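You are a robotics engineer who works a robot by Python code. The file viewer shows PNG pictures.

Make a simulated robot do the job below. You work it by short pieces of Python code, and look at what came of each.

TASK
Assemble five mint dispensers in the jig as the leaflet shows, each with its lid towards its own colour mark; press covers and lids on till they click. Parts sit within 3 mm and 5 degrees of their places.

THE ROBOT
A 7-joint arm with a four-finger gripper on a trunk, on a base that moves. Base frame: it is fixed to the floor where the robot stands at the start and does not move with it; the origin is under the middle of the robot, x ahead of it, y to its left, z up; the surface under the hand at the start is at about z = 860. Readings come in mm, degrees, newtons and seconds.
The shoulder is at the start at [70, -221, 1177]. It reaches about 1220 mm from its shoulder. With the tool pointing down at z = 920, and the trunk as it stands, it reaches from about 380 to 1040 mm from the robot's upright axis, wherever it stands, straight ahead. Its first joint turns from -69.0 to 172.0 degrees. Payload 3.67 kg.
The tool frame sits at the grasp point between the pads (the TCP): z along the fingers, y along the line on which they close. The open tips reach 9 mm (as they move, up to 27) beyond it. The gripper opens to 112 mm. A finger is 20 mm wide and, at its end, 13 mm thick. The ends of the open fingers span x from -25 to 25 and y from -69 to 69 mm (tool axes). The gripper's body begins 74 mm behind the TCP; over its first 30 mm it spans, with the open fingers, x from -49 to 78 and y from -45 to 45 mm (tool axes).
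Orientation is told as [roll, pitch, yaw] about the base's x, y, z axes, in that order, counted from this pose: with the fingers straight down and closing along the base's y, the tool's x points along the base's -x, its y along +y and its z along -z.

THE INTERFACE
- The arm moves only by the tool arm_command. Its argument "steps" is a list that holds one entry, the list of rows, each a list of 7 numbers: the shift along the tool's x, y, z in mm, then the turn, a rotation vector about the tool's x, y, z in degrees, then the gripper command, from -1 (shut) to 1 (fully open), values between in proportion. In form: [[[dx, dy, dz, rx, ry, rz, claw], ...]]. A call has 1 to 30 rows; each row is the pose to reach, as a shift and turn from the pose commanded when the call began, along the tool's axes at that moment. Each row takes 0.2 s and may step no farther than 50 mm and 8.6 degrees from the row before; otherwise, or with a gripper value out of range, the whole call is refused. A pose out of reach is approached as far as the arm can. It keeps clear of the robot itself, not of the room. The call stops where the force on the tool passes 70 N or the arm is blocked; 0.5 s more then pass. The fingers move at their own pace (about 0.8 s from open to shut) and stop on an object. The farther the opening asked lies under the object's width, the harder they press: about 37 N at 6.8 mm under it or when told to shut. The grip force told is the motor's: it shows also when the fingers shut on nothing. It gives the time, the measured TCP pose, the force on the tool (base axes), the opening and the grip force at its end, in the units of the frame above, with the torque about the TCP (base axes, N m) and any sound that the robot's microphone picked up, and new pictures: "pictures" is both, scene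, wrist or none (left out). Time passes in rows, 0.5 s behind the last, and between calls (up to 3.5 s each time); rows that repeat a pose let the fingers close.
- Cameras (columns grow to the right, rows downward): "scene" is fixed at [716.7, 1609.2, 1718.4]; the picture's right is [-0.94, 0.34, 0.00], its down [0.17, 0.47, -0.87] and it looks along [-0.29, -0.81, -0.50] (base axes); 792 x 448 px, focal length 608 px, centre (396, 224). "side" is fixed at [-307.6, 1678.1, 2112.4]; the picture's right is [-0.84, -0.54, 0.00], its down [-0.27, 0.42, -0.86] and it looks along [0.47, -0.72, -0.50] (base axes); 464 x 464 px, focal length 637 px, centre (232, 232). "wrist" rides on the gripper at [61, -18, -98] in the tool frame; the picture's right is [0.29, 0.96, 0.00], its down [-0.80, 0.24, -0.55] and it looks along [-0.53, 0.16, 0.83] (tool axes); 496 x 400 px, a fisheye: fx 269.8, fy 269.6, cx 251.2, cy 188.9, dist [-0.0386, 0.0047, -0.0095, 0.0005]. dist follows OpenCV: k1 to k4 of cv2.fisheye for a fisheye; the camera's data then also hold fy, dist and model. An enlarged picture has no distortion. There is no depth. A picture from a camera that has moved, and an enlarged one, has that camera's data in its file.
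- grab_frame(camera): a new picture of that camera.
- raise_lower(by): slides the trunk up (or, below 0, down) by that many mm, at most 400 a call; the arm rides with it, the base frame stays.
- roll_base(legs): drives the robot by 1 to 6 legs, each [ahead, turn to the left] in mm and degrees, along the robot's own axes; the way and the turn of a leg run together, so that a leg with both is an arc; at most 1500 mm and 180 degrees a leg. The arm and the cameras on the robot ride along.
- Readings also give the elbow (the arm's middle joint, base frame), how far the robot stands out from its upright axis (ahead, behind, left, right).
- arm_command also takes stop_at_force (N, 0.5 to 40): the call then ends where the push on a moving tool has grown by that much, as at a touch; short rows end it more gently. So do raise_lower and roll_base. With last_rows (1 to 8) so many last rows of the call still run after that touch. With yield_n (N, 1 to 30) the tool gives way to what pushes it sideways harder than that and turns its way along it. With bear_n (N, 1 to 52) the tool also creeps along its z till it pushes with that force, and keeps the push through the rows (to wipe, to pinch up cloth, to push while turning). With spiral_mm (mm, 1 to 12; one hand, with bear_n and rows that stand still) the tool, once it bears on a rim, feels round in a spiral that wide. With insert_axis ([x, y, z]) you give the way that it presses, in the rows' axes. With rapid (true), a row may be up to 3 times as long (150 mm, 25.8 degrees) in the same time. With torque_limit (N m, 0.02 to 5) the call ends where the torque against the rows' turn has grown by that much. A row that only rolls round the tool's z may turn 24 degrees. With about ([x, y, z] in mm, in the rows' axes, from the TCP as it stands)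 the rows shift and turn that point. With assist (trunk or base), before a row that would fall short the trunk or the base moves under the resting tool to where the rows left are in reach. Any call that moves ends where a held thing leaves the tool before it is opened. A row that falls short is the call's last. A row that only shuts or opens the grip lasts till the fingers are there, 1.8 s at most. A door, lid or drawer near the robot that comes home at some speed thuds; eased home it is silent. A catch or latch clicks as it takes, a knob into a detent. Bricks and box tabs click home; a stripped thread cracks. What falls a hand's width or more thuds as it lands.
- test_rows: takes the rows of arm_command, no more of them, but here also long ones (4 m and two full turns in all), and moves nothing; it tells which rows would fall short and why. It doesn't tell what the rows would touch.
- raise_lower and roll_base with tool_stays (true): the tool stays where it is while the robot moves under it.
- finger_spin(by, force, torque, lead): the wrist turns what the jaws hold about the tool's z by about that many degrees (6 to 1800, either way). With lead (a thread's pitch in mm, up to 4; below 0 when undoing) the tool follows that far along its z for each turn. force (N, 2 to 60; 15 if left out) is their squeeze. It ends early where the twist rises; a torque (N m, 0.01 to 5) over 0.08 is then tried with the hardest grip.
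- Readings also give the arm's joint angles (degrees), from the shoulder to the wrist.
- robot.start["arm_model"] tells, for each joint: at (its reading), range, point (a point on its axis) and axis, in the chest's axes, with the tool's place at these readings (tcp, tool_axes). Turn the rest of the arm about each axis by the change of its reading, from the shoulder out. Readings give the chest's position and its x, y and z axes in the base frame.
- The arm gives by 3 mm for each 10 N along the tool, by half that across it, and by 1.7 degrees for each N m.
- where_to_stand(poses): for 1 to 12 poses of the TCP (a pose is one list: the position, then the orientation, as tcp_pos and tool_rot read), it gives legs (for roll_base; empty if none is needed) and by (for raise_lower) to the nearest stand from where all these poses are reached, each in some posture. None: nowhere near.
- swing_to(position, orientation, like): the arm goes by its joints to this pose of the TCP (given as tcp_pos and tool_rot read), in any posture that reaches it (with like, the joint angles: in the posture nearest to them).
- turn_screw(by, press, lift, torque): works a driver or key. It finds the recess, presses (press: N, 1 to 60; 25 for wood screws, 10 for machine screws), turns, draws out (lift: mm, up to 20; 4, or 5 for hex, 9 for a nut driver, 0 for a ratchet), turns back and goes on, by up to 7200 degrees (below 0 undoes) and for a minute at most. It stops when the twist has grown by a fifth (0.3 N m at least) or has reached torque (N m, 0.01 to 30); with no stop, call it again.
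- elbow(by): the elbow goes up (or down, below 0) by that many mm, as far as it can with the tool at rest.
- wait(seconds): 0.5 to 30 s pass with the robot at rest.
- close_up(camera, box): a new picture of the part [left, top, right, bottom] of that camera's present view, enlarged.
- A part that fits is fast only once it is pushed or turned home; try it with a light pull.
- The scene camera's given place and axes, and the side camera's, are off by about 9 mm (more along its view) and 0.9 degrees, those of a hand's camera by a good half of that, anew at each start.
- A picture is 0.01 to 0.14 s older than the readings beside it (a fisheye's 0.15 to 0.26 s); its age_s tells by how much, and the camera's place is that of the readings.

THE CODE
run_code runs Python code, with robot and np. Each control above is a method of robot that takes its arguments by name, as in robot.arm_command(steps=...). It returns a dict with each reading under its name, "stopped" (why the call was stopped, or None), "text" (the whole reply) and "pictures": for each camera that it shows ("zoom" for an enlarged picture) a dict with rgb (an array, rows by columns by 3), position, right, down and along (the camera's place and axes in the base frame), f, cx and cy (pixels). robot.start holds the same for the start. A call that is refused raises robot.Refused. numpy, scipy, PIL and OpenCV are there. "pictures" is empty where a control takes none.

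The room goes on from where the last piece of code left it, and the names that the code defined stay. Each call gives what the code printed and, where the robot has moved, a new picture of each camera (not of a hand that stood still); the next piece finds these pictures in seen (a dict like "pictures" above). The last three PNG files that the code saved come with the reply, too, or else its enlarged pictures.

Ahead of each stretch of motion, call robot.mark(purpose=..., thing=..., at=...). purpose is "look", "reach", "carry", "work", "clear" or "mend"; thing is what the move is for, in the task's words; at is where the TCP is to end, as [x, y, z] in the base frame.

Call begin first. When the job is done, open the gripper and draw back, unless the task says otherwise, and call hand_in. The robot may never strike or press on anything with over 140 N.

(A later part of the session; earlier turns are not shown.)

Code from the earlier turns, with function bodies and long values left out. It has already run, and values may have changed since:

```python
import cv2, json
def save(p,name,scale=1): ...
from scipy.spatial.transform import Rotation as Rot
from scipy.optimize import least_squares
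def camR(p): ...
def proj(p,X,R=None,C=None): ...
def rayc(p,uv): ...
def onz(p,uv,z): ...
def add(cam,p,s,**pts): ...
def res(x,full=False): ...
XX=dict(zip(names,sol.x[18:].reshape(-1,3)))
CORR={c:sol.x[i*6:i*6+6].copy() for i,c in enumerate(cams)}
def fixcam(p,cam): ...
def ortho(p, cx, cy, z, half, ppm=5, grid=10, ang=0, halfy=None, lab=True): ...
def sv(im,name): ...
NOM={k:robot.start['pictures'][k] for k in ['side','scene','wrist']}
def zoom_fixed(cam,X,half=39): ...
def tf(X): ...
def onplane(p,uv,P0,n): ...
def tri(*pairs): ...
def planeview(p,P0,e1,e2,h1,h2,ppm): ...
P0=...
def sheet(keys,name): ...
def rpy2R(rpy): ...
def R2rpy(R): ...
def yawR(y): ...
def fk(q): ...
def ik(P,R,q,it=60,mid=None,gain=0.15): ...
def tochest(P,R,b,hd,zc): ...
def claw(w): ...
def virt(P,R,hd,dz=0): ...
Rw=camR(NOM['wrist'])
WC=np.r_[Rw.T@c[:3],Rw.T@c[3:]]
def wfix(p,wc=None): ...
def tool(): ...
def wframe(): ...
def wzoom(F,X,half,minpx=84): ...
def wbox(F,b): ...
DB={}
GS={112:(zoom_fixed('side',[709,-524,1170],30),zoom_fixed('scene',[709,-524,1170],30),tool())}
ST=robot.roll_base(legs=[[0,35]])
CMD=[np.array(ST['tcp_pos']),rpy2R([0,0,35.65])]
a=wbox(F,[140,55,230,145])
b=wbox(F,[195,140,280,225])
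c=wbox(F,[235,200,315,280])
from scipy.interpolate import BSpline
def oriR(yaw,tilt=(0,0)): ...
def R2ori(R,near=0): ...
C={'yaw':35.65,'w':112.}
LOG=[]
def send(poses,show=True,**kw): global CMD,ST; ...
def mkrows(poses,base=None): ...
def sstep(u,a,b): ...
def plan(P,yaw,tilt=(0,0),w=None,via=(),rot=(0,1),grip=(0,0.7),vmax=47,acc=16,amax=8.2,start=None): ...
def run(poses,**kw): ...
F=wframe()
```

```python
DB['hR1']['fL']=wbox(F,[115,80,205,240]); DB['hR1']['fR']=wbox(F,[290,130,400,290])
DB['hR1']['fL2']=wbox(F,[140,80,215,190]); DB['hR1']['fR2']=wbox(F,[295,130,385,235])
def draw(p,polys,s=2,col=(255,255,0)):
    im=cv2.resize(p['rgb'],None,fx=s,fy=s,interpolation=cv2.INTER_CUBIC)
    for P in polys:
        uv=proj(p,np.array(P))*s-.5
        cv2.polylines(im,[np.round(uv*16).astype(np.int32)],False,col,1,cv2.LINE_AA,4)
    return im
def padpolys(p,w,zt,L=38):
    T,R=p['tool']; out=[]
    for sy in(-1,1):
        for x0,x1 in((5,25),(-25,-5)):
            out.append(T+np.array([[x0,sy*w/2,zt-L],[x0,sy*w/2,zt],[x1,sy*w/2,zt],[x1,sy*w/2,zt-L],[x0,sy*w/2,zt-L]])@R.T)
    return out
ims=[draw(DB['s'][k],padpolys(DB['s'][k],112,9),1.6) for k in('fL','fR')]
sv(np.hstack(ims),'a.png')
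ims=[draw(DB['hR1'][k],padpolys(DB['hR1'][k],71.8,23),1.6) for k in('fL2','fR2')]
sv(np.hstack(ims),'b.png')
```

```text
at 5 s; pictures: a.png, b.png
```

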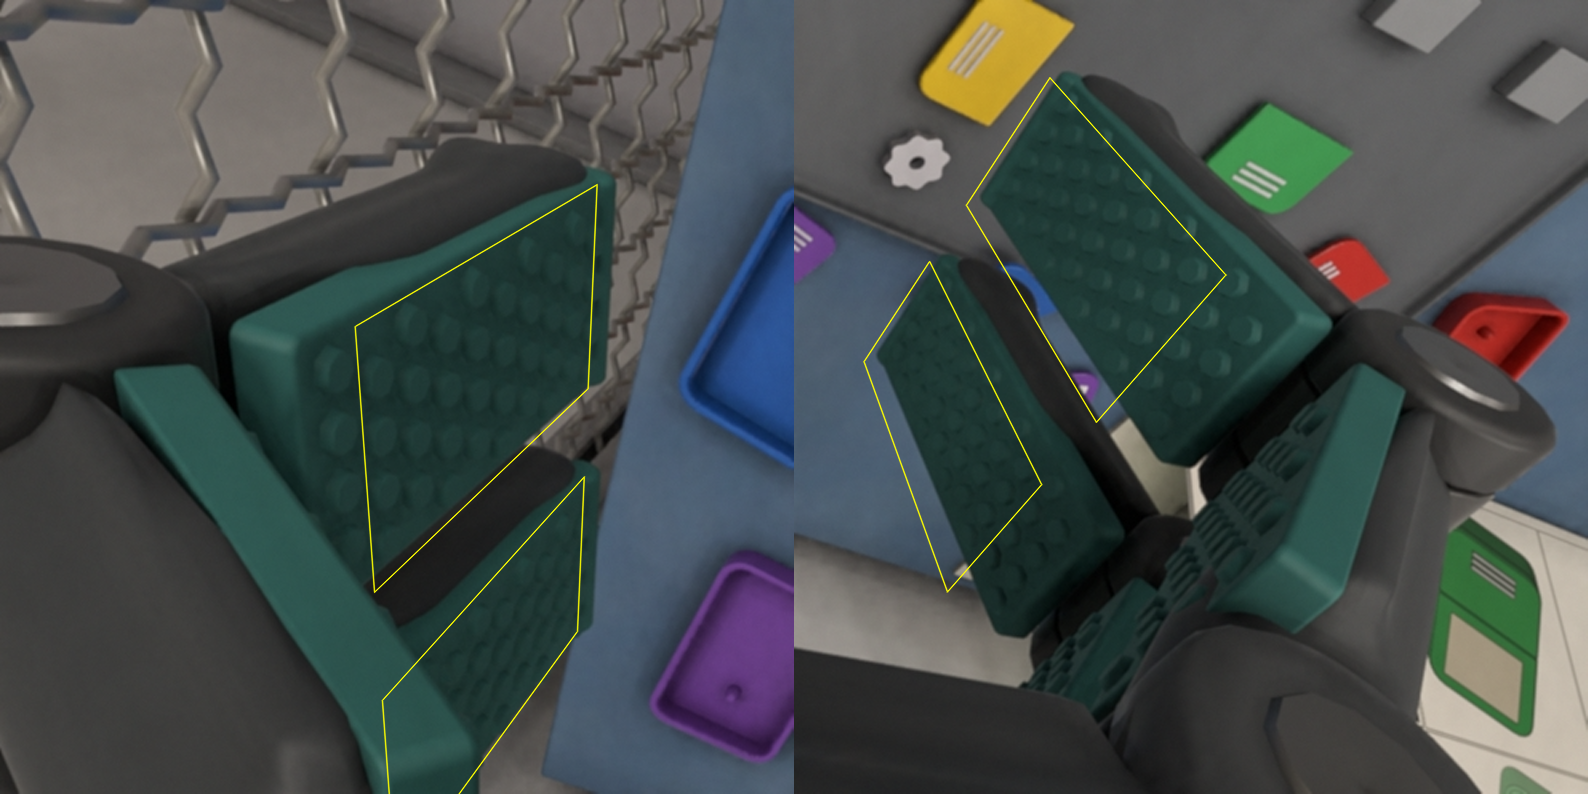

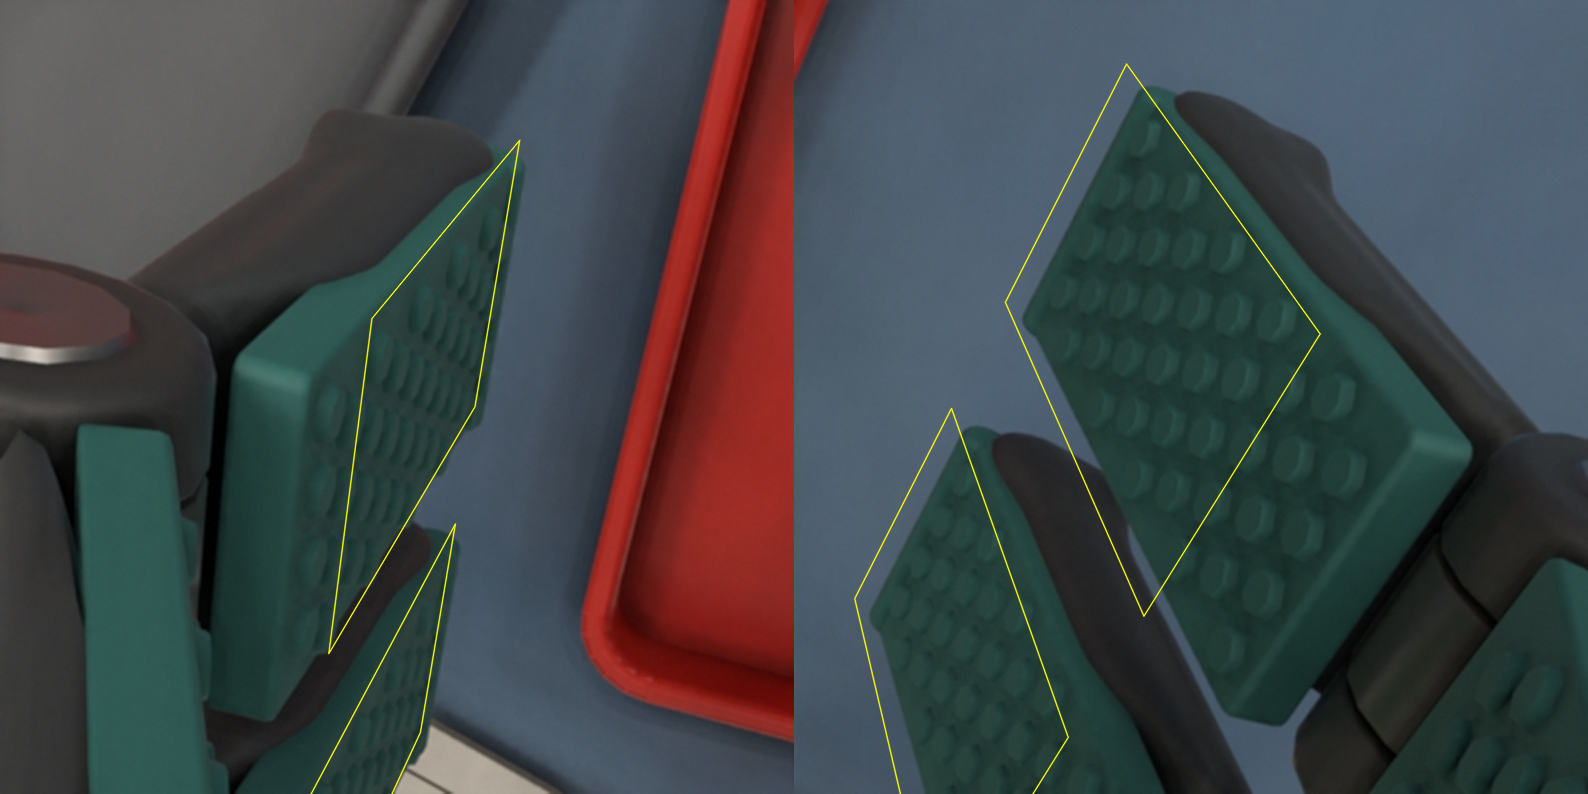

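```python
from scipy.ndimage import gaussian_filter1d
def rrect(x0,x1,hy,r1,r0,step=2.0):
    # outline from x0 to x1, half width hy, corner radius r1 at x1, r0 at x0 -> points, normals
    P=[];N=[]
    def line(a,b,n,m=1.2):
        a=np.array(a,float);b=np.array(b,float);L=np.linalg.norm(b-a);k=max(2,int(L/step))
        for t in np.linspace(m/L,1-m/L,k): P.append(a+(b-a)*t);N.append(n)
    def arc(c,r,a0):
        if r<=0: return
        for a in np.radians(a0+np.linspace(10,80,6)): P.append(np.array(c)+r*np.array([np.cos(a),np.sin(a)]));N.append((np.cos(a),np.sin(a)))
    line((x1,-hy+r1),(x1,hy-r1),(1,0));arc((x1-r1,hy-r1),r1,0);line((x1-r1,hy),(x0+r0,hy),(0,1));arc((x0+r0,hy-r0),r0,90)
    line((x0,hy-r0),(x0,-hy+r0),(-1,0));arc((x0+r0,-hy+r0),r0,180);line((x0+r0,-hy),(x1-r1,-hy),(0,-1));arc((x1-r1,-hy+r1),r1,270)
    return np.array(P,float),np.array(N,float)
def circ(c,r,n=24):
    a=np.linspace(0,2*np.pi,n,endpoint=False); N=np.c_[np.cos(a),np.sin(a)]; return np.array(c)+r*N,N
def E(PN,z,kind,drop=0,tag='',flip=False,vis=None,smax=9):
    P,N=PN; return dict(X=np.c_[P,np.full(len(P),float(z))],N=np.c_[N,np.zeros(len(P))]*(-1 if flip else 1),kind=kind,drop=drop,tag=tag,vis=vis,smax=smax)
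def pose(x,y,z,yaw,tx=0,ty=0): return np.array([x,y,z],float),Rot.from_rotvec([tx,ty,0],degrees=True).as_matrix()@Rot.from_euler('z',yaw,degrees=True).as_matrix()
def ztip(w): return 27-0.00304*(w-35)**2
def occl(p,X):
    if 'tool' not in p: return np.zeros(len(X),bool)
    T,R=p['tool']; c=R.T@(p['position']-T); Y=(X-T)@R; w=p['w']/2; zt=ztip(p['w']); o=np.zeros(len(X),bool)
    boxes=[((-50,-47,-200),(39,47,-62))]
    for x0,x1 in((3.5,26.5),(-26.5,-3.5)):
        for s in(-1,1):
            y=sorted([s*(w-1.2),s*(w+15)]); boxes.append(((x0,y[0],zt-50),(x1,y[1],zt+1)))
            y=sorted([s*(w+2),s*(w+21)]); boxes.append(((x0-4,y[0],zt-62),(x1+4,y[1],zt-43)))
            y=sorted([s*(min(w,18)-1),s*(max(w,18)+18)]); boxes.append(((x0-1,y[0],-80),(x1+1,y[1],zt-52)))
    d=Y-c; d[np.abs(d)<1e-9]=1e-9
    for lo,hi in boxes:
        t0=(np.array(lo)-c)/d; t1=(np.array(hi)-c)/d; a=np.minimum(t0,t1).max(1); b=np.maximum(t0,t1).min(1)
        o|=(a<b)&(a<1)&(b>0)
    return o
def samp(p,uv):
    if '_f' not in p: p['_f']=p['rgb'].astype('f4')
    sh=uv.shape[:-1]; u=(uv.reshape(sh[0],-1,2)-.5).astype('f4')
    return cv2.remap(p['_f'],u[...,0],u[...,1],cv2.INTER_LINEAR).reshape(*sh,3)
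def chroma(c): return (c+6)/(c+6).sum(-1,keepdims=True)
def geo(p,model,ps):
    t,R=ps; out=[]
    for e in model:
        X=e['X'].copy(); N=e['N']; Xw=X@R.T+t; face=((p['position']-Xw)*(N@R.T)).sum(1)>0
        if e['drop']: X[face,2]-=e['drop']
        keep=np.ones(len(X),bool) if e['vis'] is None else (~face if e['vis']=='away' else face)
        out.append((X,N,keep,face))
    return out
def measure(p,model,ps,S,cref=None):
    t,R=ps; res=[]; H,W=p['rgb'].shape[:2]
    for gi,(e,(X,N,keep,face)) in enumerate(zip(model,geo(p,model,ps))):
        Xw=X@R.T+t; Nw=N@R.T; Tw=np.cross(R[:,2],Nw); uv=proj(p,Xw)
        tg=proj(p,Xw+Tw*.5)-uv; tg/=np.linalg.norm(tg,axis=1)[:,None]; n=np.c_[tg[:,1],-tg[:,0]]
        k=((proj(p,Xw+Nw)-uv)*n).sum(1); n*=np.sign(k)[:,None]; k=np.abs(k)
        Sp=max(2.0,min(S,e['smax'])*np.median(k)); ts=np.arange(-Sp-4,Sp+4.01,.5); s_=min(S,e['smax'])
        ok=keep&~occl(p,Xw)&~occl(p,Xw+Nw*s_)&~occl(p,Xw-Nw*s_)&(uv.min(1)>Sp*.5+4)&(uv[:,0]<W-Sp*.5-4)&(uv[:,1]<H-Sp*.5-4)
        if e.get('hide') is not None: ok&=~e['hide'](p,Xw,Nw)
        pr=np.mean([samp(p,uv[:,None]+ts[None,:,None]*n[:,None]+o*tg[:,None]) for o in(-1.5,-.5,.5,1.5)],0)
        pr=gaussian_filter1d(pr,1.2,axis=1); D=5
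        if e['kind']=='col':
            cr=np.array(e.get('cref',cref)); dd=np.linalg.norm(chroma(pr)-cr,axis=-1); m=-np.minimum(dd,0.3)
            sc=np.roll(m,D,1)-np.roll(m,-D,1); thr=0.035
        else:
            m=np.log(pr.mean(-1)+15)*(1 if e['kind']=='bright' else -1); sc=np.roll(m,3,1)-np.roll(m,-3,1); thr=e.get('thr',0.1)
        sc2=sc*np.exp(-.5*(ts/Sp/1.3)**2); sc2[:,np.abs(ts)>Sp]=-1; j=sc2.argmax(1); ar=np.arange(len(j)); ok&=sc[ar,j]>thr
        a=pr[ar,np.clip(j-D-1,0,len(ts)-1)]-pr[ar,np.clip(j+D+1,0,len(ts)-1)]; a/=np.linalg.norm(a,axis=1)[:,None]+1e-6
        if e['kind']=='col':
            a2=a-0.7*a.mean(1,keepdims=True); a=a2
        g=-np.gradient((pr*a[:,None]).sum(-1),axis=1); wn=np.abs(np.arange(len(ts))[None]-j[:,None])<=5
        g=np.where(wn,np.maximum(g,0),0); g=np.maximum(g-0.5*g.max(1,keepdims=True),0); ok&=g.sum(1)>0
        tt=(g*ts).sum(1)/(g.sum(1)+1e-9)
        for i in np.where(ok)[0]: res.append((gi,i,face[i],*(uv[i]+tt[i]*n[i]),*n[i],k[i]))
    return np.array(res).reshape(-1,8)
def resid(p,model,ps,M):
    if len(M)==0: return np.zeros(0)
    X=np.zeros((len(M),3))
    for gi,e in enumerate(model):
        s=M[:,0]==gi; X[s]=e['X'][M[s,1].astype(int)]; X[s,2]-=M[s,2]*e['drop']
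    return ((proj(p,X@ps[1].T+ps[0])-M[:,3:5])*M[:,5:7]).sum(1)
def fit(pics,model,x0,free,Ss=(4,2,1,0.7),prior=None,cpts=None,quiet=False):
    x=np.array(list(x0)+[0]*(6-len(x0)),float); xp=x.copy(); free=list(free)
    for S in Ss:
        ps=pose(*x); Ms=[]
        for p in pics:
            cr=None
            if cpts is not None:
                Xw=np.array(cpts,float)@ps[1].T+ps[0]; Xw=Xw[~occl(p,Xw)]; cr=np.median(chroma(samp(p,proj(p,Xw)[None]))[0],0)
            Ms.append(measure(p,model,ps,S,cr))
        def f(v):
            y=x.copy(); y[free]=v; r=[resid(p,model,pose(*y),M) for p,M in zip(pics,Ms)]
            if prior: r.append(np.array([(y[i]-xp[i])/s for i,s in prior.items()]))
            return np.concatenate(r)
        so=least_squares(f,x[free],loss='cauchy',f_scale=max(0.6,S*0.7)); x[free]=so.x
    if not quiet:
        rs=[resid(p,model,pose(*x),M) for p,M in zip(pics,Ms)]
        print('  fit',x,'n',[len(r) for r in rs],'med px',[round(float(np.median(np.abs(r))),2) if len(r) else None for r in rs])
    return x,Ms
def show(p,model,x,M=None,s=1.5):
    ps=pose(*x); im=cv2.resize(p['rgb'],None,fx=s,fy=s,interpolation=cv2.INTER_CUBIC)
    for X,N,keep,face in geo(p,model,ps):
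        for u in proj(p,X[keep]@ps[1].T+ps[0])*s-.5: cv2.circle(im,tuple(int(v) for v in np.round(u*16)),20,(255,255,0),-1,cv2.LINE_AA,4)
    if M is not None:
        for u in M[:,3:5]*s-.5: cv2.circle(im,tuple(int(v) for v in np.round(u*16)),14,(0,255,255),-1,cv2.LINE_AA,4)
    return im
def mH(L=44,Wd=27,r=10,H=12.5): return [E(rrect(-L,L,Wd,r,r),0,'col',drop=H)]
CH=[(x,y,-10) for x in(-25,-10,5) for y in(-10,0,10)]
ims=[]
HP={}
for key,k,x0 in [('hR1','hR',(857.5,17,872,191)),('t','hR',(857.5,16,872,191)),('s','hB',(799,-604,872,161)),('s','hP',(937,-607,872,-16)),('s','hY',(912,-435,872,-157)),('s','hG',(1036,-381,872,58))]:
    p=wfix(DB[key][k]); x,Ms=fit([p],mH(),x0,range(4),cpts=CH); ims.append(show(p,mH(),x,Ms[0],1)); HP[key,k]=x
sv(np.vstack([np.hstack(ims[:3]),np.hstack(ims[3:])]),'a.png')
```

```text
fit [857.08  17.6  875.64 190.7    0.     0.  ] n [79] med px [0.07]
  fit [856.01  17.23 866.86 190.39   0.     0.  ] n [104] med px [0.04]
  fit [ 800.27 -606.01  872.94  160.      0.      0.  ] n [126] med px [0.28]
Traceback (most recent call last):
  File "code19", line 109, in <module>
    p=wfix(DB[key][k]); x,Ms=fit([p],mH(),x0,range(4),cpts=CH); ims.append(show(p,mH(),x,Ms[0],1)); HP[key,k]=x
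                             ~~~^^^^^^^^^^^^^^^^^^^^^^^^^^^^^^
  File "code19", line 86, in fit
    Xw=np.array(cpts,float)@ps[1].T+ps[0]; Xw=Xw[~occl(p,Xw)]; cr=np.median(chroma(samp(p,proj(p,Xw)[None]))[0],0)
                                                                                   ~~~~^^^^^^^^^^^^^^^^^^^^
  File "code19", line 38, in samp
    return cv2.remap(p['_f'],u[...,0],u[...,1],cv2.INTER_LINEAR).reshape(*sh,3)
           ~~~~~~~~~^^^^^^^^^^^^^^^^^^^^^^^^^^^^^^^^^^^^^^^^^^^^
cv2.error: OpenCV(4.12.0) /io/opencv/modules/imgproc/src/imgwarp.cpp:1703: error: (-215:Assertion failed) !_map1.empty() in function 'remap'
at 5 s; pictures: none, as the robot has not moved
```

```python
def occl(p,X):
    if 'tool' not in p: return np.zeros(len(X),bool)
    T,R=p['tool']; c=R.T@(p['position']-T); Y=(X-T)@R; w=p['w']/2; zt=ztip(p['w']); o=np.zeros(len(X),bool)
    boxes=[((-50,-45,-200),(35,45,-74))]
    for x0,x1 in((4,26),(-26,-4)):
        for s in(-1,1):
            y=sorted([s*(w-1.0),s*(w+14)]); boxes.append(((x0,y[0],zt-47),(x1,y[1],zt+.5)))
            y=sorted([s*(w+4),s*(w+18)]); boxes.append(((x0-2,y[0],zt-58),(x1+2,y[1],zt-44)))
            for f in np.linspace(0,1,6):
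                yc=(w+9)*(1-f)+26*f; zc=(zt-55)*(1-f)-72*f
                y=sorted([s*(yc-8),s*(yc+7)]); boxes.append(((x0,y[0],zc-5),(x1,y[1],zc+5)))
    d=Y-c; d[np.abs(d)<1e-9]=1e-9
    for lo,hi in boxes:
        t0=(np.array(lo)-c)/d; t1=(np.array(hi)-c)/d; a=np.minimum(t0,t1).max(1); b=np.maximum(t0,t1).min(1)
        o|=(a<b)&(a<1)&(b>0)
    return o
ims=[]
for key,k,x0 in [('hR1','hR',(857.5,17,872,191)),('t','hR',(857.5,16,872,191)),('s','hB',(799,-604,872,161)),('s','hP',(937,-607,872,-16)),('s','hY',(912,-435,872,-157)),('s','hG',(1036,-381,872,58))]:
    p=wfix(DB[key][k]); x,Ms=fit([p],mH(),x0,range(4),cpts=CH); ims.append(show(p,mH(),x,Ms[0],1)); HP[key,k]=x; print(p['f'],p['position'])
sv(np.vstack([np.hstack(ims[:3]),np.hstack(ims[3:])]),'a.png')
sv(np.hstack([ortho(wfix(DB[key][k]),*HP[key,k][:2],873,50,8,5,ang=HP[key,k][3],halfy=32) for key,k in [('hR1','hR'),('t','hR'),('s','hB')]]),'b.png')
```

```text
fit [857.06  17.61 875.43 190.69   0.     0.  ] n [126] med px [0.15]
727.9 [ 800.36  -12.83 1046.38]
  fit [856.01  17.23 866.86 190.39   0.     0.  ] n [104] med px [0.04]
1282.3 [ 842.61  -62.72 1240.18]
  fit [ 800.27 -606.01  872.94  160.      0.      0.  ] n [126] med px [0.28]
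1460.1 [ 647.75 -540.93 1239.58]
  fit [ 941.   -608.12  872.81  -17.13    0.      0.  ] n [113] med px [0.07]
1780.4 [ 647.75 -540.93 1239.58]
  fit [ 914.19 -435.44  873.96 -157.11    0.      0.  ] n [126] med px [0.16]
1850.3 [ 647.75 -540.93 1239.58]
Traceback (most recent call last):
  File "code20", line 20, in <module>
    p=wfix(DB[key][k]); x,Ms=fit([p],mH(),x0,range(4),cpts=CH); ims.append(show(p,mH(),x,Ms[0],1)); HP[key,k]=x; print(p['f'],p['position'])
                             ~~~^^^^^^^^^^^^^^^^^^^^^^^^^^^^^^
  File "code19", line 86, in fit
    Xw=np.array(cpts,float)@ps[1].T+ps[0]; Xw=Xw[~occl(p,Xw)]; cr=np.median(chroma(samp(p,proj(p,Xw)[None]))[0],0)
                                                                                   ~~~~^^^^^^^^^^^^^^^^^^^^
  File "code19", line 38, in samp
    return cv2.remap(p['_f'],u[...,0],u[...,1],cv2.INTER_LINEAR).reshape(*sh,3)
           ~~~~~~~~~^^^^^^^^^^^^^^^^^^^^^^^^^^^^^^^^^^^^^^^^^^^^
cv2.error: OpenCV(4.12.0) /io/opencv/modules/imgproc/src/imgwarp.cpp:1703: error: (-215:Assertion failed) !_map1.empty() in function 'remap'
at 5 s; pictures: none, as the robot has not moved
```

```python
import inspect
def occl(p,X):
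    if 'tool' not in p: return np.zeros(len(X),bool)
    T,R=p['tool']; c=R.T@(p['position']-T); Y=(X-T)@R; w=p['w']/2; zt=ztip(p['w']); o=np.zeros(len(X),bool)
    boxes=[((-50,-45,-200),(29,45,-74))]
    for x0,x1 in((4,26),(-26,-4)):
        for s in(-1,1):
            y=sorted([s*(w-1.0),s*(w+14)]); boxes.append(((x0,y[0],zt-47),(x1,y[1],zt+.5)))
            y=sorted([s*(w+4),s*(w+18)]); boxes.append(((x0-2,y[0],zt-58),(x1+2,y[1],zt-44)))
            for f in np.linspace(0,1,6):
                yc=(w+9)*(1-f)+26*f; zc=(zt-55)*(1-f)-72*f
                y=sorted([s*(yc-8),s*(yc+7)]); boxes.append(((x0,y[0],zc-5),(x1,y[1],zc+5)))
    d=Y-c; d[np.abs(d)<1e-9]=1e-9
    for lo,hi in boxes:
        t0=(np.array(lo)-c)/d; t1=(np.array(hi)-c)/d; a=np.minimum(t0,t1).max(1); b=np.maximum(t0,t1).min(1)
        o|=(a<b)&(a<1)&(b>0)
    return o
ims=[]
for key,k,x0 in [('hR1','hR',(857.5,17,872,191)),('t','hR',(857.5,16,872,191)),('s','hB',(799,-604,872,161)),('s','hP',(937,-607,872,-16)),('s','hY',(912,-435,872,-157)),('s','hG',(1036,-381,872,58))]:
    p=wfix(DB[key][k]); x,Ms=fit([p],mH(),x0,range(4),cpts=CH); ims.append(show(p,mH(),x,Ms[0],1)); HP[key,k]=x
sv(np.vstack([np.hstack(ims[:3]),np.hstack(ims[3:])]),'a.png')
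sv(np.hstack([ortho(wfix(DB[key][k]),*HP[key,k][:2],873,50,8,5,ang=HP[key,k][3],halfy=32) for key,k in [('hR1','hR'),('t','hR'),('s','hB')]]),'b.png')
```

```text
fit [857.06  17.61 875.43 190.69   0.     0.  ] n [126] med px [0.15]
  fit [856.01  17.23 866.86 190.39   0.     0.  ] n [104] med px [0.04]
  fit [ 800.27 -606.01  872.94  160.      0.      0.  ] n [126] med px [0.28]
  fit [ 941.   -608.12  872.81  -17.13    0.      0.  ] n [113] med px [0.07]
  fit [ 914.19 -435.44  873.96 -157.11    0.      0.  ] n [126] med px [0.16]
  fit [1044.92 -377.62  867.06   59.3     0.      0.  ] n [114] med px [0.24]
at 5 s; pictures: a.png, b.png
```

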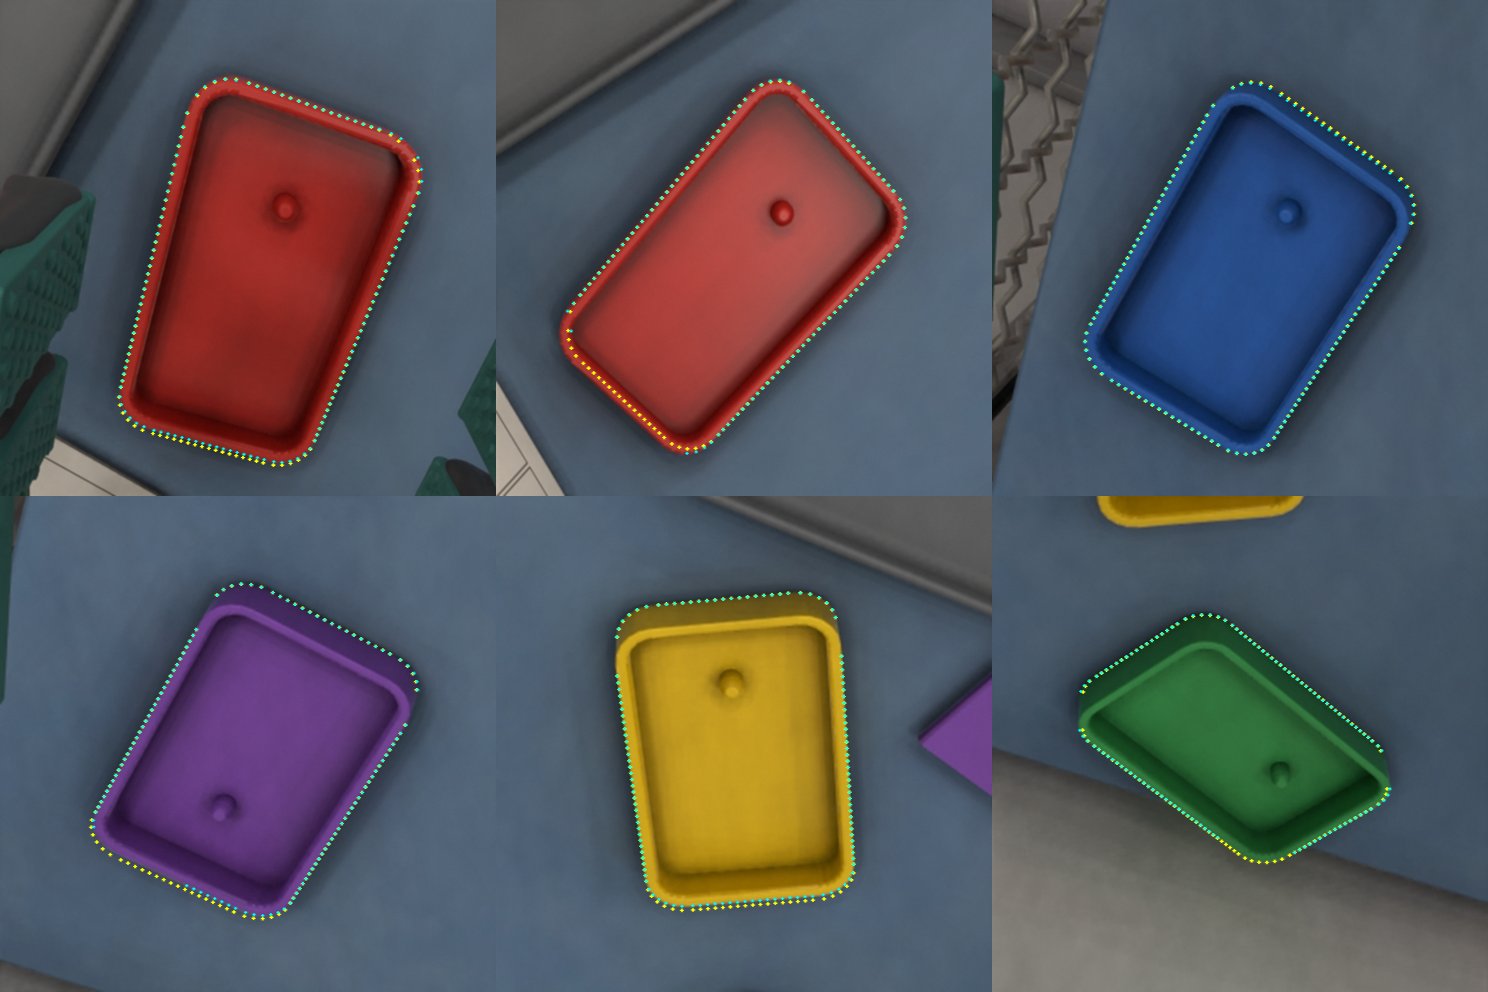

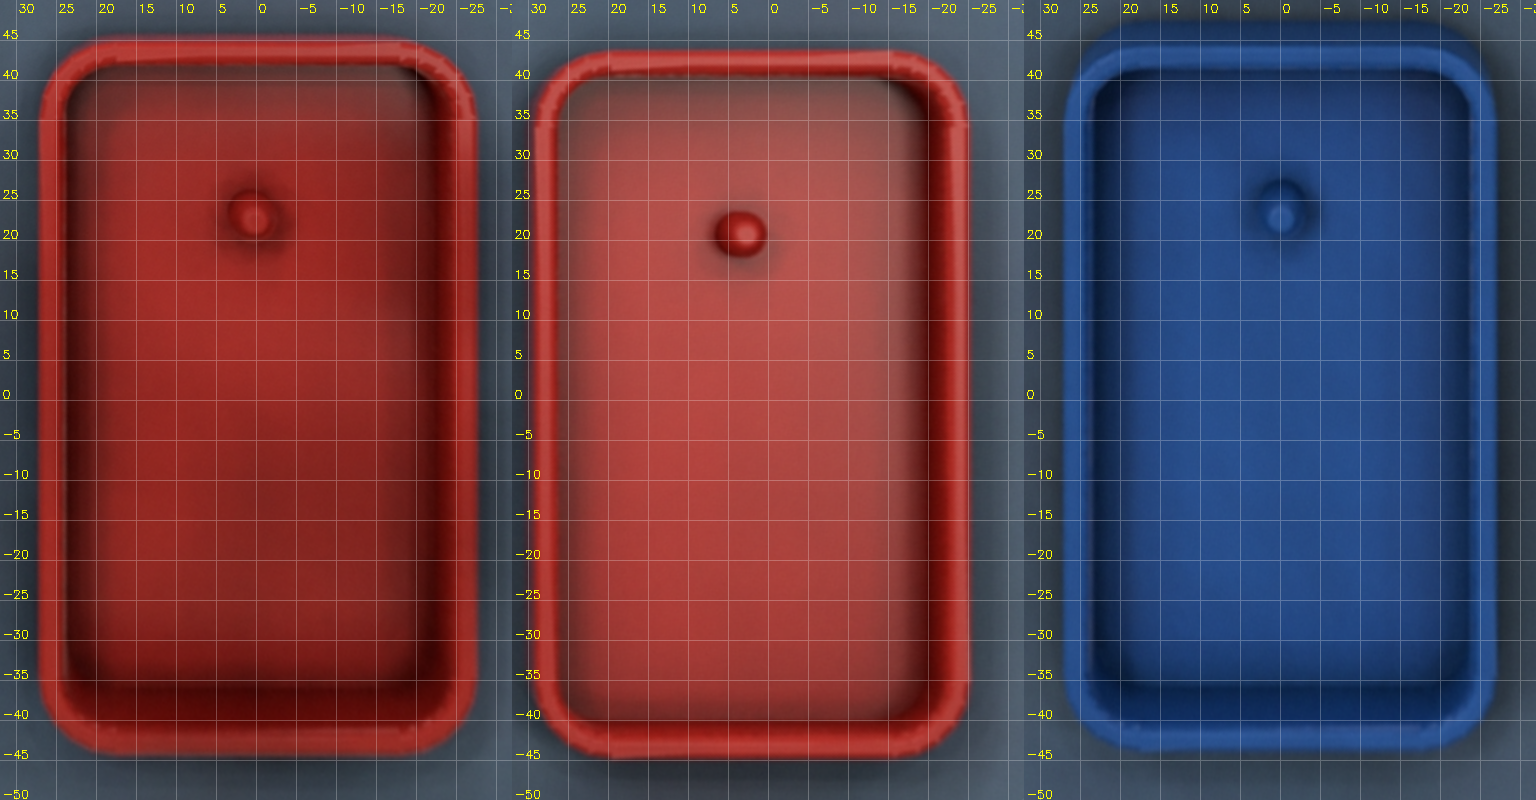

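```python
CBG=np.array([0.30,0.335,0.365])
def measure(p,model,ps,S,cref=None):
    t,R=ps; res=[]; H,W=p['rgb'].shape[:2]
    for gi,(e,(X,N,keep,face)) in enumerate(zip(model,geo(p,model,ps))):
        Xw=X@R.T+t; Nw=N@R.T; Tw=np.cross(R[:,2],Nw); uv=proj(p,Xw)
        tg=proj(p,Xw+Tw*.5)-uv; tg/=np.linalg.norm(tg,axis=1)[:,None]; n=np.c_[tg[:,1],-tg[:,0]]
        k=((proj(p,Xw+Nw)-uv)*n).sum(1); n*=np.sign(k)[:,None]; k=np.abs(k)
        s_=min(S,e['smax']); Sp=max(2.0,s_*np.median(k)); ts=np.arange(-Sp-4,Sp+4.01,.5)
        ok=keep&~occl(p,Xw)&~occl(p,Xw+Nw*s_)&~occl(p,Xw-Nw*s_)&(uv.min(1)>Sp*.5+4)&(uv[:,0]<W-Sp*.5-4)&(uv[:,1]<H-Sp*.5-4)
        if p.get('hide') is not None: ok&=~p['hide'](p,Xw)
        if not ok.any(): continue
        pr=np.mean([samp(p,uv[:,None]+ts[None,:,None]*n[:,None]+o*tg[:,None]) for o in(-1.5,-.5,.5,1.5)],0)
        pr=gaussian_filter1d(pr,1.2,axis=1); D=5
        if e['kind']=='col':
            cr=np.array(e.get('cref',cref))-CBG; L=np.linalg.norm(cr); m=np.clip((chroma(pr)-CBG)@cr/L**2,-0.1,0.9)
            sc=np.roll(m,D,1)-np.roll(m,-D,1); thr=0.22
        else:
            m=np.log(pr.mean(-1)+15)*(1 if e['kind']=='bright' else -1); sc=np.roll(m,3,1)-np.roll(m,-3,1); thr=e.get('thr',0.1)
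        sc2=sc*np.exp(-.5*(ts/Sp/1.3)**2); sc2[:,np.abs(ts)>Sp]=-1; j=sc2.argmax(1); ar=np.arange(len(j)); ok&=sc[ar,j]>thr
        a=pr[ar,np.clip(j-D-1,0,len(ts)-1)]-pr[ar,np.clip(j+D+1,0,len(ts)-1)]; a/=np.linalg.norm(a,axis=1)[:,None]+1e-6
        if e['kind']=='col': a=a-0.7*a.mean(1,keepdims=True)
        g=-np.gradient((pr*a[:,None]).sum(-1),axis=1); wn=np.abs(np.arange(len(ts))[None]-j[:,None])<=5
        g=np.where(wn,np.maximum(g,0),0); g=np.maximum(g-0.5*g.max(1,keepdims=True),0); ok&=g.sum(1)>0
        tt=(g*ts).sum(1)/(g.sum(1)+1e-9)
        for i in np.where(ok)[0]: res.append((gi,i,face[i],*(uv[i]+tt[i]*n[i]),*n[i],k[i]))
    return np.array(res).reshape(-1,8)
# nominal mount in the tool frame
def mount(p): T,R=p['tool']; return R.T@(p['position']-T),R.T@camR(p)
ms=[mount(DB[k]['F']) for k in('s','t','hR1')]
for m in ms: print(m[0],Rot.from_matrix(m[1]).as_rotvec(degrees=True))
MP=np.mean([m[0] for m in ms],0); MR=Rot.from_matrix([m[1] for m in ms]).mean().as_matrix()
PADOBS=[]
def padobs(p,w,sy,s,off,tips,tops):
    for x,uv in tips.items(): PADOBS.append((p,w,sy,x,0,(np.array(uv,float)-[off,0])/s))
    for x,uv in tops.items(): PADOBS.append((p,w,sy,x,1,(np.array(uv,float)-[off,0])/s))
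padobs(DB['s']['fL'],111.9,-1,1.6,0,{25:(613,180),5:(604,384),-5:(599,472),-25:(591,624)},{25:(297,340)})
padobs(DB['s']['fR'],111.9,1,1.6,794,{25:(1058,76),5:(981,199),-5:(938,260),-25:(877,356)},{25:(1307,312),5:(1161,458),-25:(997,634)})
padobs(DB['hR1']['fL2'],71.8,-1,1.6,0,{25:(524,163),5:(481,424),-5:(460,541),-25:(427,752)},{25:(308,378)})
padobs(DB['hR1']['fR2'],71.8,1,1.6,794,{25:(1145,88),5:(1023,320),-5:(968,429),-25:(870,618)},{25:(1415,435),5:(1226,713)})
def padres(wc,zt,d,L,rr):
    out=[]; Rc=MR@Rot.from_rotvec(wc[3:],degrees=True).as_matrix(); Cc=MP+MR@wc[:3]
    for p,w,sy,x,top,uv in PADOBS:
        xx=x-rr*(1 if x in(25,-5) else -1)
        out+=list(proj(p,np.array([xx,sy*(w/2+d),zt[w]-rr-top*L]),Rc,Cc)-uv)
    return np.array(out)
f=lambda v: np.r_[padres(v[:6],{111.9:9,71.8:v[6]},v[7],v[8],v[9])/1.5,v[:3]/3,v[3:6]/.3,(v[7]-.4)/.3,(v[9]-.3)/.2]
so=least_squares(f,[0,0,0,0,0,0,21,.4,45,.3],loss='soft_l1'); print(so.x,'cam in tool',MP+MR@so.x[:3]); print(np.round(so.fun[:-8]*1.5,1))
print('sd',np.sqrt(np.diag(np.linalg.inv(so.jac.T@so.jac))))
WC=so.x[:6].copy()
for key,k,x0 in [('hR1','hR',(857.5,17,872,191)),('t','hR',(857.5,16,872,191)),('s','hB',(799,-604,872,161)),('s','hP',(937,-607,872,-16)),('s','hY',(912,-435,872,-157)),('s','hG',(1036,-381,872,58))]:
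    p=wfix(DB[key][k]); x,Ms=fit([p],mH(),x0,range(4),cpts=CH); HP[key,k]=x
```

```text
[ 60.97 -17.34 -97.23] [-28.73 -21.53  70.86]
[ 60.04 -16.86 -98.23] [-28.82 -21.44  71.06]
[ 59.1  -17.81 -98.66] [-28.73 -21.44  70.91]
[-1.51  2.76 -0.44  1.28 -0.01  0.22 22.59  0.6  46.19  0.2 ] cam in tool [ 57.63 -18.19 -99.94]
[ 1.1 -2.  -0.2 -4.3 -0.3 -1.5 -0.6 -0.5  3.1  0.6  3.2 -4.4  1.  -2.   4.1 -2.8  2.3  0.1 -1.   0.2  1.6  5.5  0.8  8.  -0.9 -0.5 -1.5 -0.9 -1.2  2.4 -2.3
 -1.1 13.   4.6 -2.3 -1.2  0.6  0.2  0.2  1.4  2.4  1.  -5.4 -3.5 -6.1  4.9]
sd [0.54 0.47 0.48 0.2  0.21 0.08 0.37 0.21 0.41 0.09]
  fit [856.11  15.24 871.29 190.25   0.     0.  ] n [126] med px [0.42]
  fit [855.03  12.04 863.68 190.07   0.     0.  ] n [104] med px [0.11]
  fit [ 796.56 -609.95  868.99  159.83    0.      0.  ] n [126] med px [0.23]
  fit [ 937.11 -612.55  865.88  -17.36    0.      0.  ] n [107] med px [0.12]
  fit [ 910.86 -439.62  866.76 -157.31    0.      0.  ] n [109] med px [0.15]
  fit [1045.11 -380.85  853.49   59.69    0.      0.  ] n [122] med px [0.16]
at 5 s; pictures: none, as the robot has not moved
```

```python
r=robot.grab_frame(camera='wrist'); print({k:v for k,v in r.items() if k!='pictures'}); p=r['pictures']['wrist']
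print(p['position'],DB['hR1']['F']['position'],seen['wrist']['position'],ST['tcp_pos'],ST['tool_rot'])
print(p['right'].tolist(),DB['hR1']['F']['right'].tolist())
print(LOG[-1])
for k in('s','t','hR1'):
    F_=DB[k]['F']; R=camR(F_)@MR.T; print(k,F_['position']-R@np.array([61,-18,-98]),R2rpy(R),F_['tool'][0])
print(np.array([[0.29,0.96,0],[-0.80,0.24,-0.55],[-0.53,0.16,0.83]]).T-MR)
```

```text
{'stopped': None, 'text': 'taken', 'taken': ''}
[ 800.3  -12.9 1042.1] [ 800.3  -12.9 1042.1] [ 800.3  -12.9 1042.1] [854.2, 16.7, 943.3] [0.2, 0.2, 11.6]
[-0.4763, 0.8793, 0.0026] [-0.4763, 0.8793, 0.0026]
clock: 4.5
tcp_pos: [854.2, 16.7, 943.3]
tool_rot: [0.2, 0.2, 11.6]
force: [-0.4, 0.1, 0.3]
ft_torque: [0.0, 0.01, -0.02]
grip_width: 71.8
grasp_force: 0.1
joint angles: [136.4, 6.8, -24.1, 101.7, 19.5, -37.5, -14.0]
elbow: [538.5, 19.4, 1527.4]
joints allow a turn about the tool's z of: [220.0, -220.0]
trunk travel left (down, up): [-625.0, 215.0]
robot x, y, heading: [2.8, -2.4, 35.4]
stands out: [778.0, 280.0, 300.0, 553.0]
chest position: [0.1, -0.3, 1178.8]
chest axes: [[0.8133, 0.5819, -0.0001], [-0.5819, 0.8133, 0.0005], [0.0004, -0.0003, 1.0]]
s [ 708.77 -522.99 1137.35] [ 0.03 -0.03 -0.04] [ 708.7 -523.6 1138.1]
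t [ 881.62  -12.45 1137.96] [ 0.19  0.   35.5 ] [ 881.5  -14.  1137.7]
hR1 [855.96  17.26 943.91] [ 0.18  0.23 11.64] [854.2  16.7 943.3]
[[ 0. -0. -0.]
 [ 0. -0.  0.]
 [-0.  0. -0.]]
at 5 s; pictures: none, as the robot has not moved
```

```python
c=CORR['wrist']; WC=np.r_[0,0,0,Rw.T@c[3:]]; WC[:3]=MR.T@np.array([-1,0,-2.])
F=DB['hR1']['F']; DB['hR1']['lR']=wzoom(F,P0['lR'],38); DB['hR1']['cP']=wzoom(F,P0['cP'],38)
a=ortho(wfix(DB['t']['cP']),948,-171,865,32,11,5,ang=104,halfy=33)
b=ortho(wfix(DB['hR1']['lR']),837,-96,869,32,11,5,ang=-116,halfy=33)
sv(np.hstack([a,b]),'a.png')
ZJ=[zoom_fixed('side',X,39) for X in([680,290,872],[810,460,872])]+[zoom_fixed('scene',X,38) for X in([680,280,872],[800,450,872])]
sv(np.vstack([ortho(p,762,372,872,80,3,10,ang=-36.7,halfy=240) for p in (ZJ[0],ZJ[1])]),'b.png')
sv(np.vstack([ortho(p,762,372,872,80,3,10,ang=-36.7,halfy=240) for p in (ZJ[2],ZJ[3])]),'c.png')
```

```text
at 5 s; pictures: a.png, b.png, c.png
```

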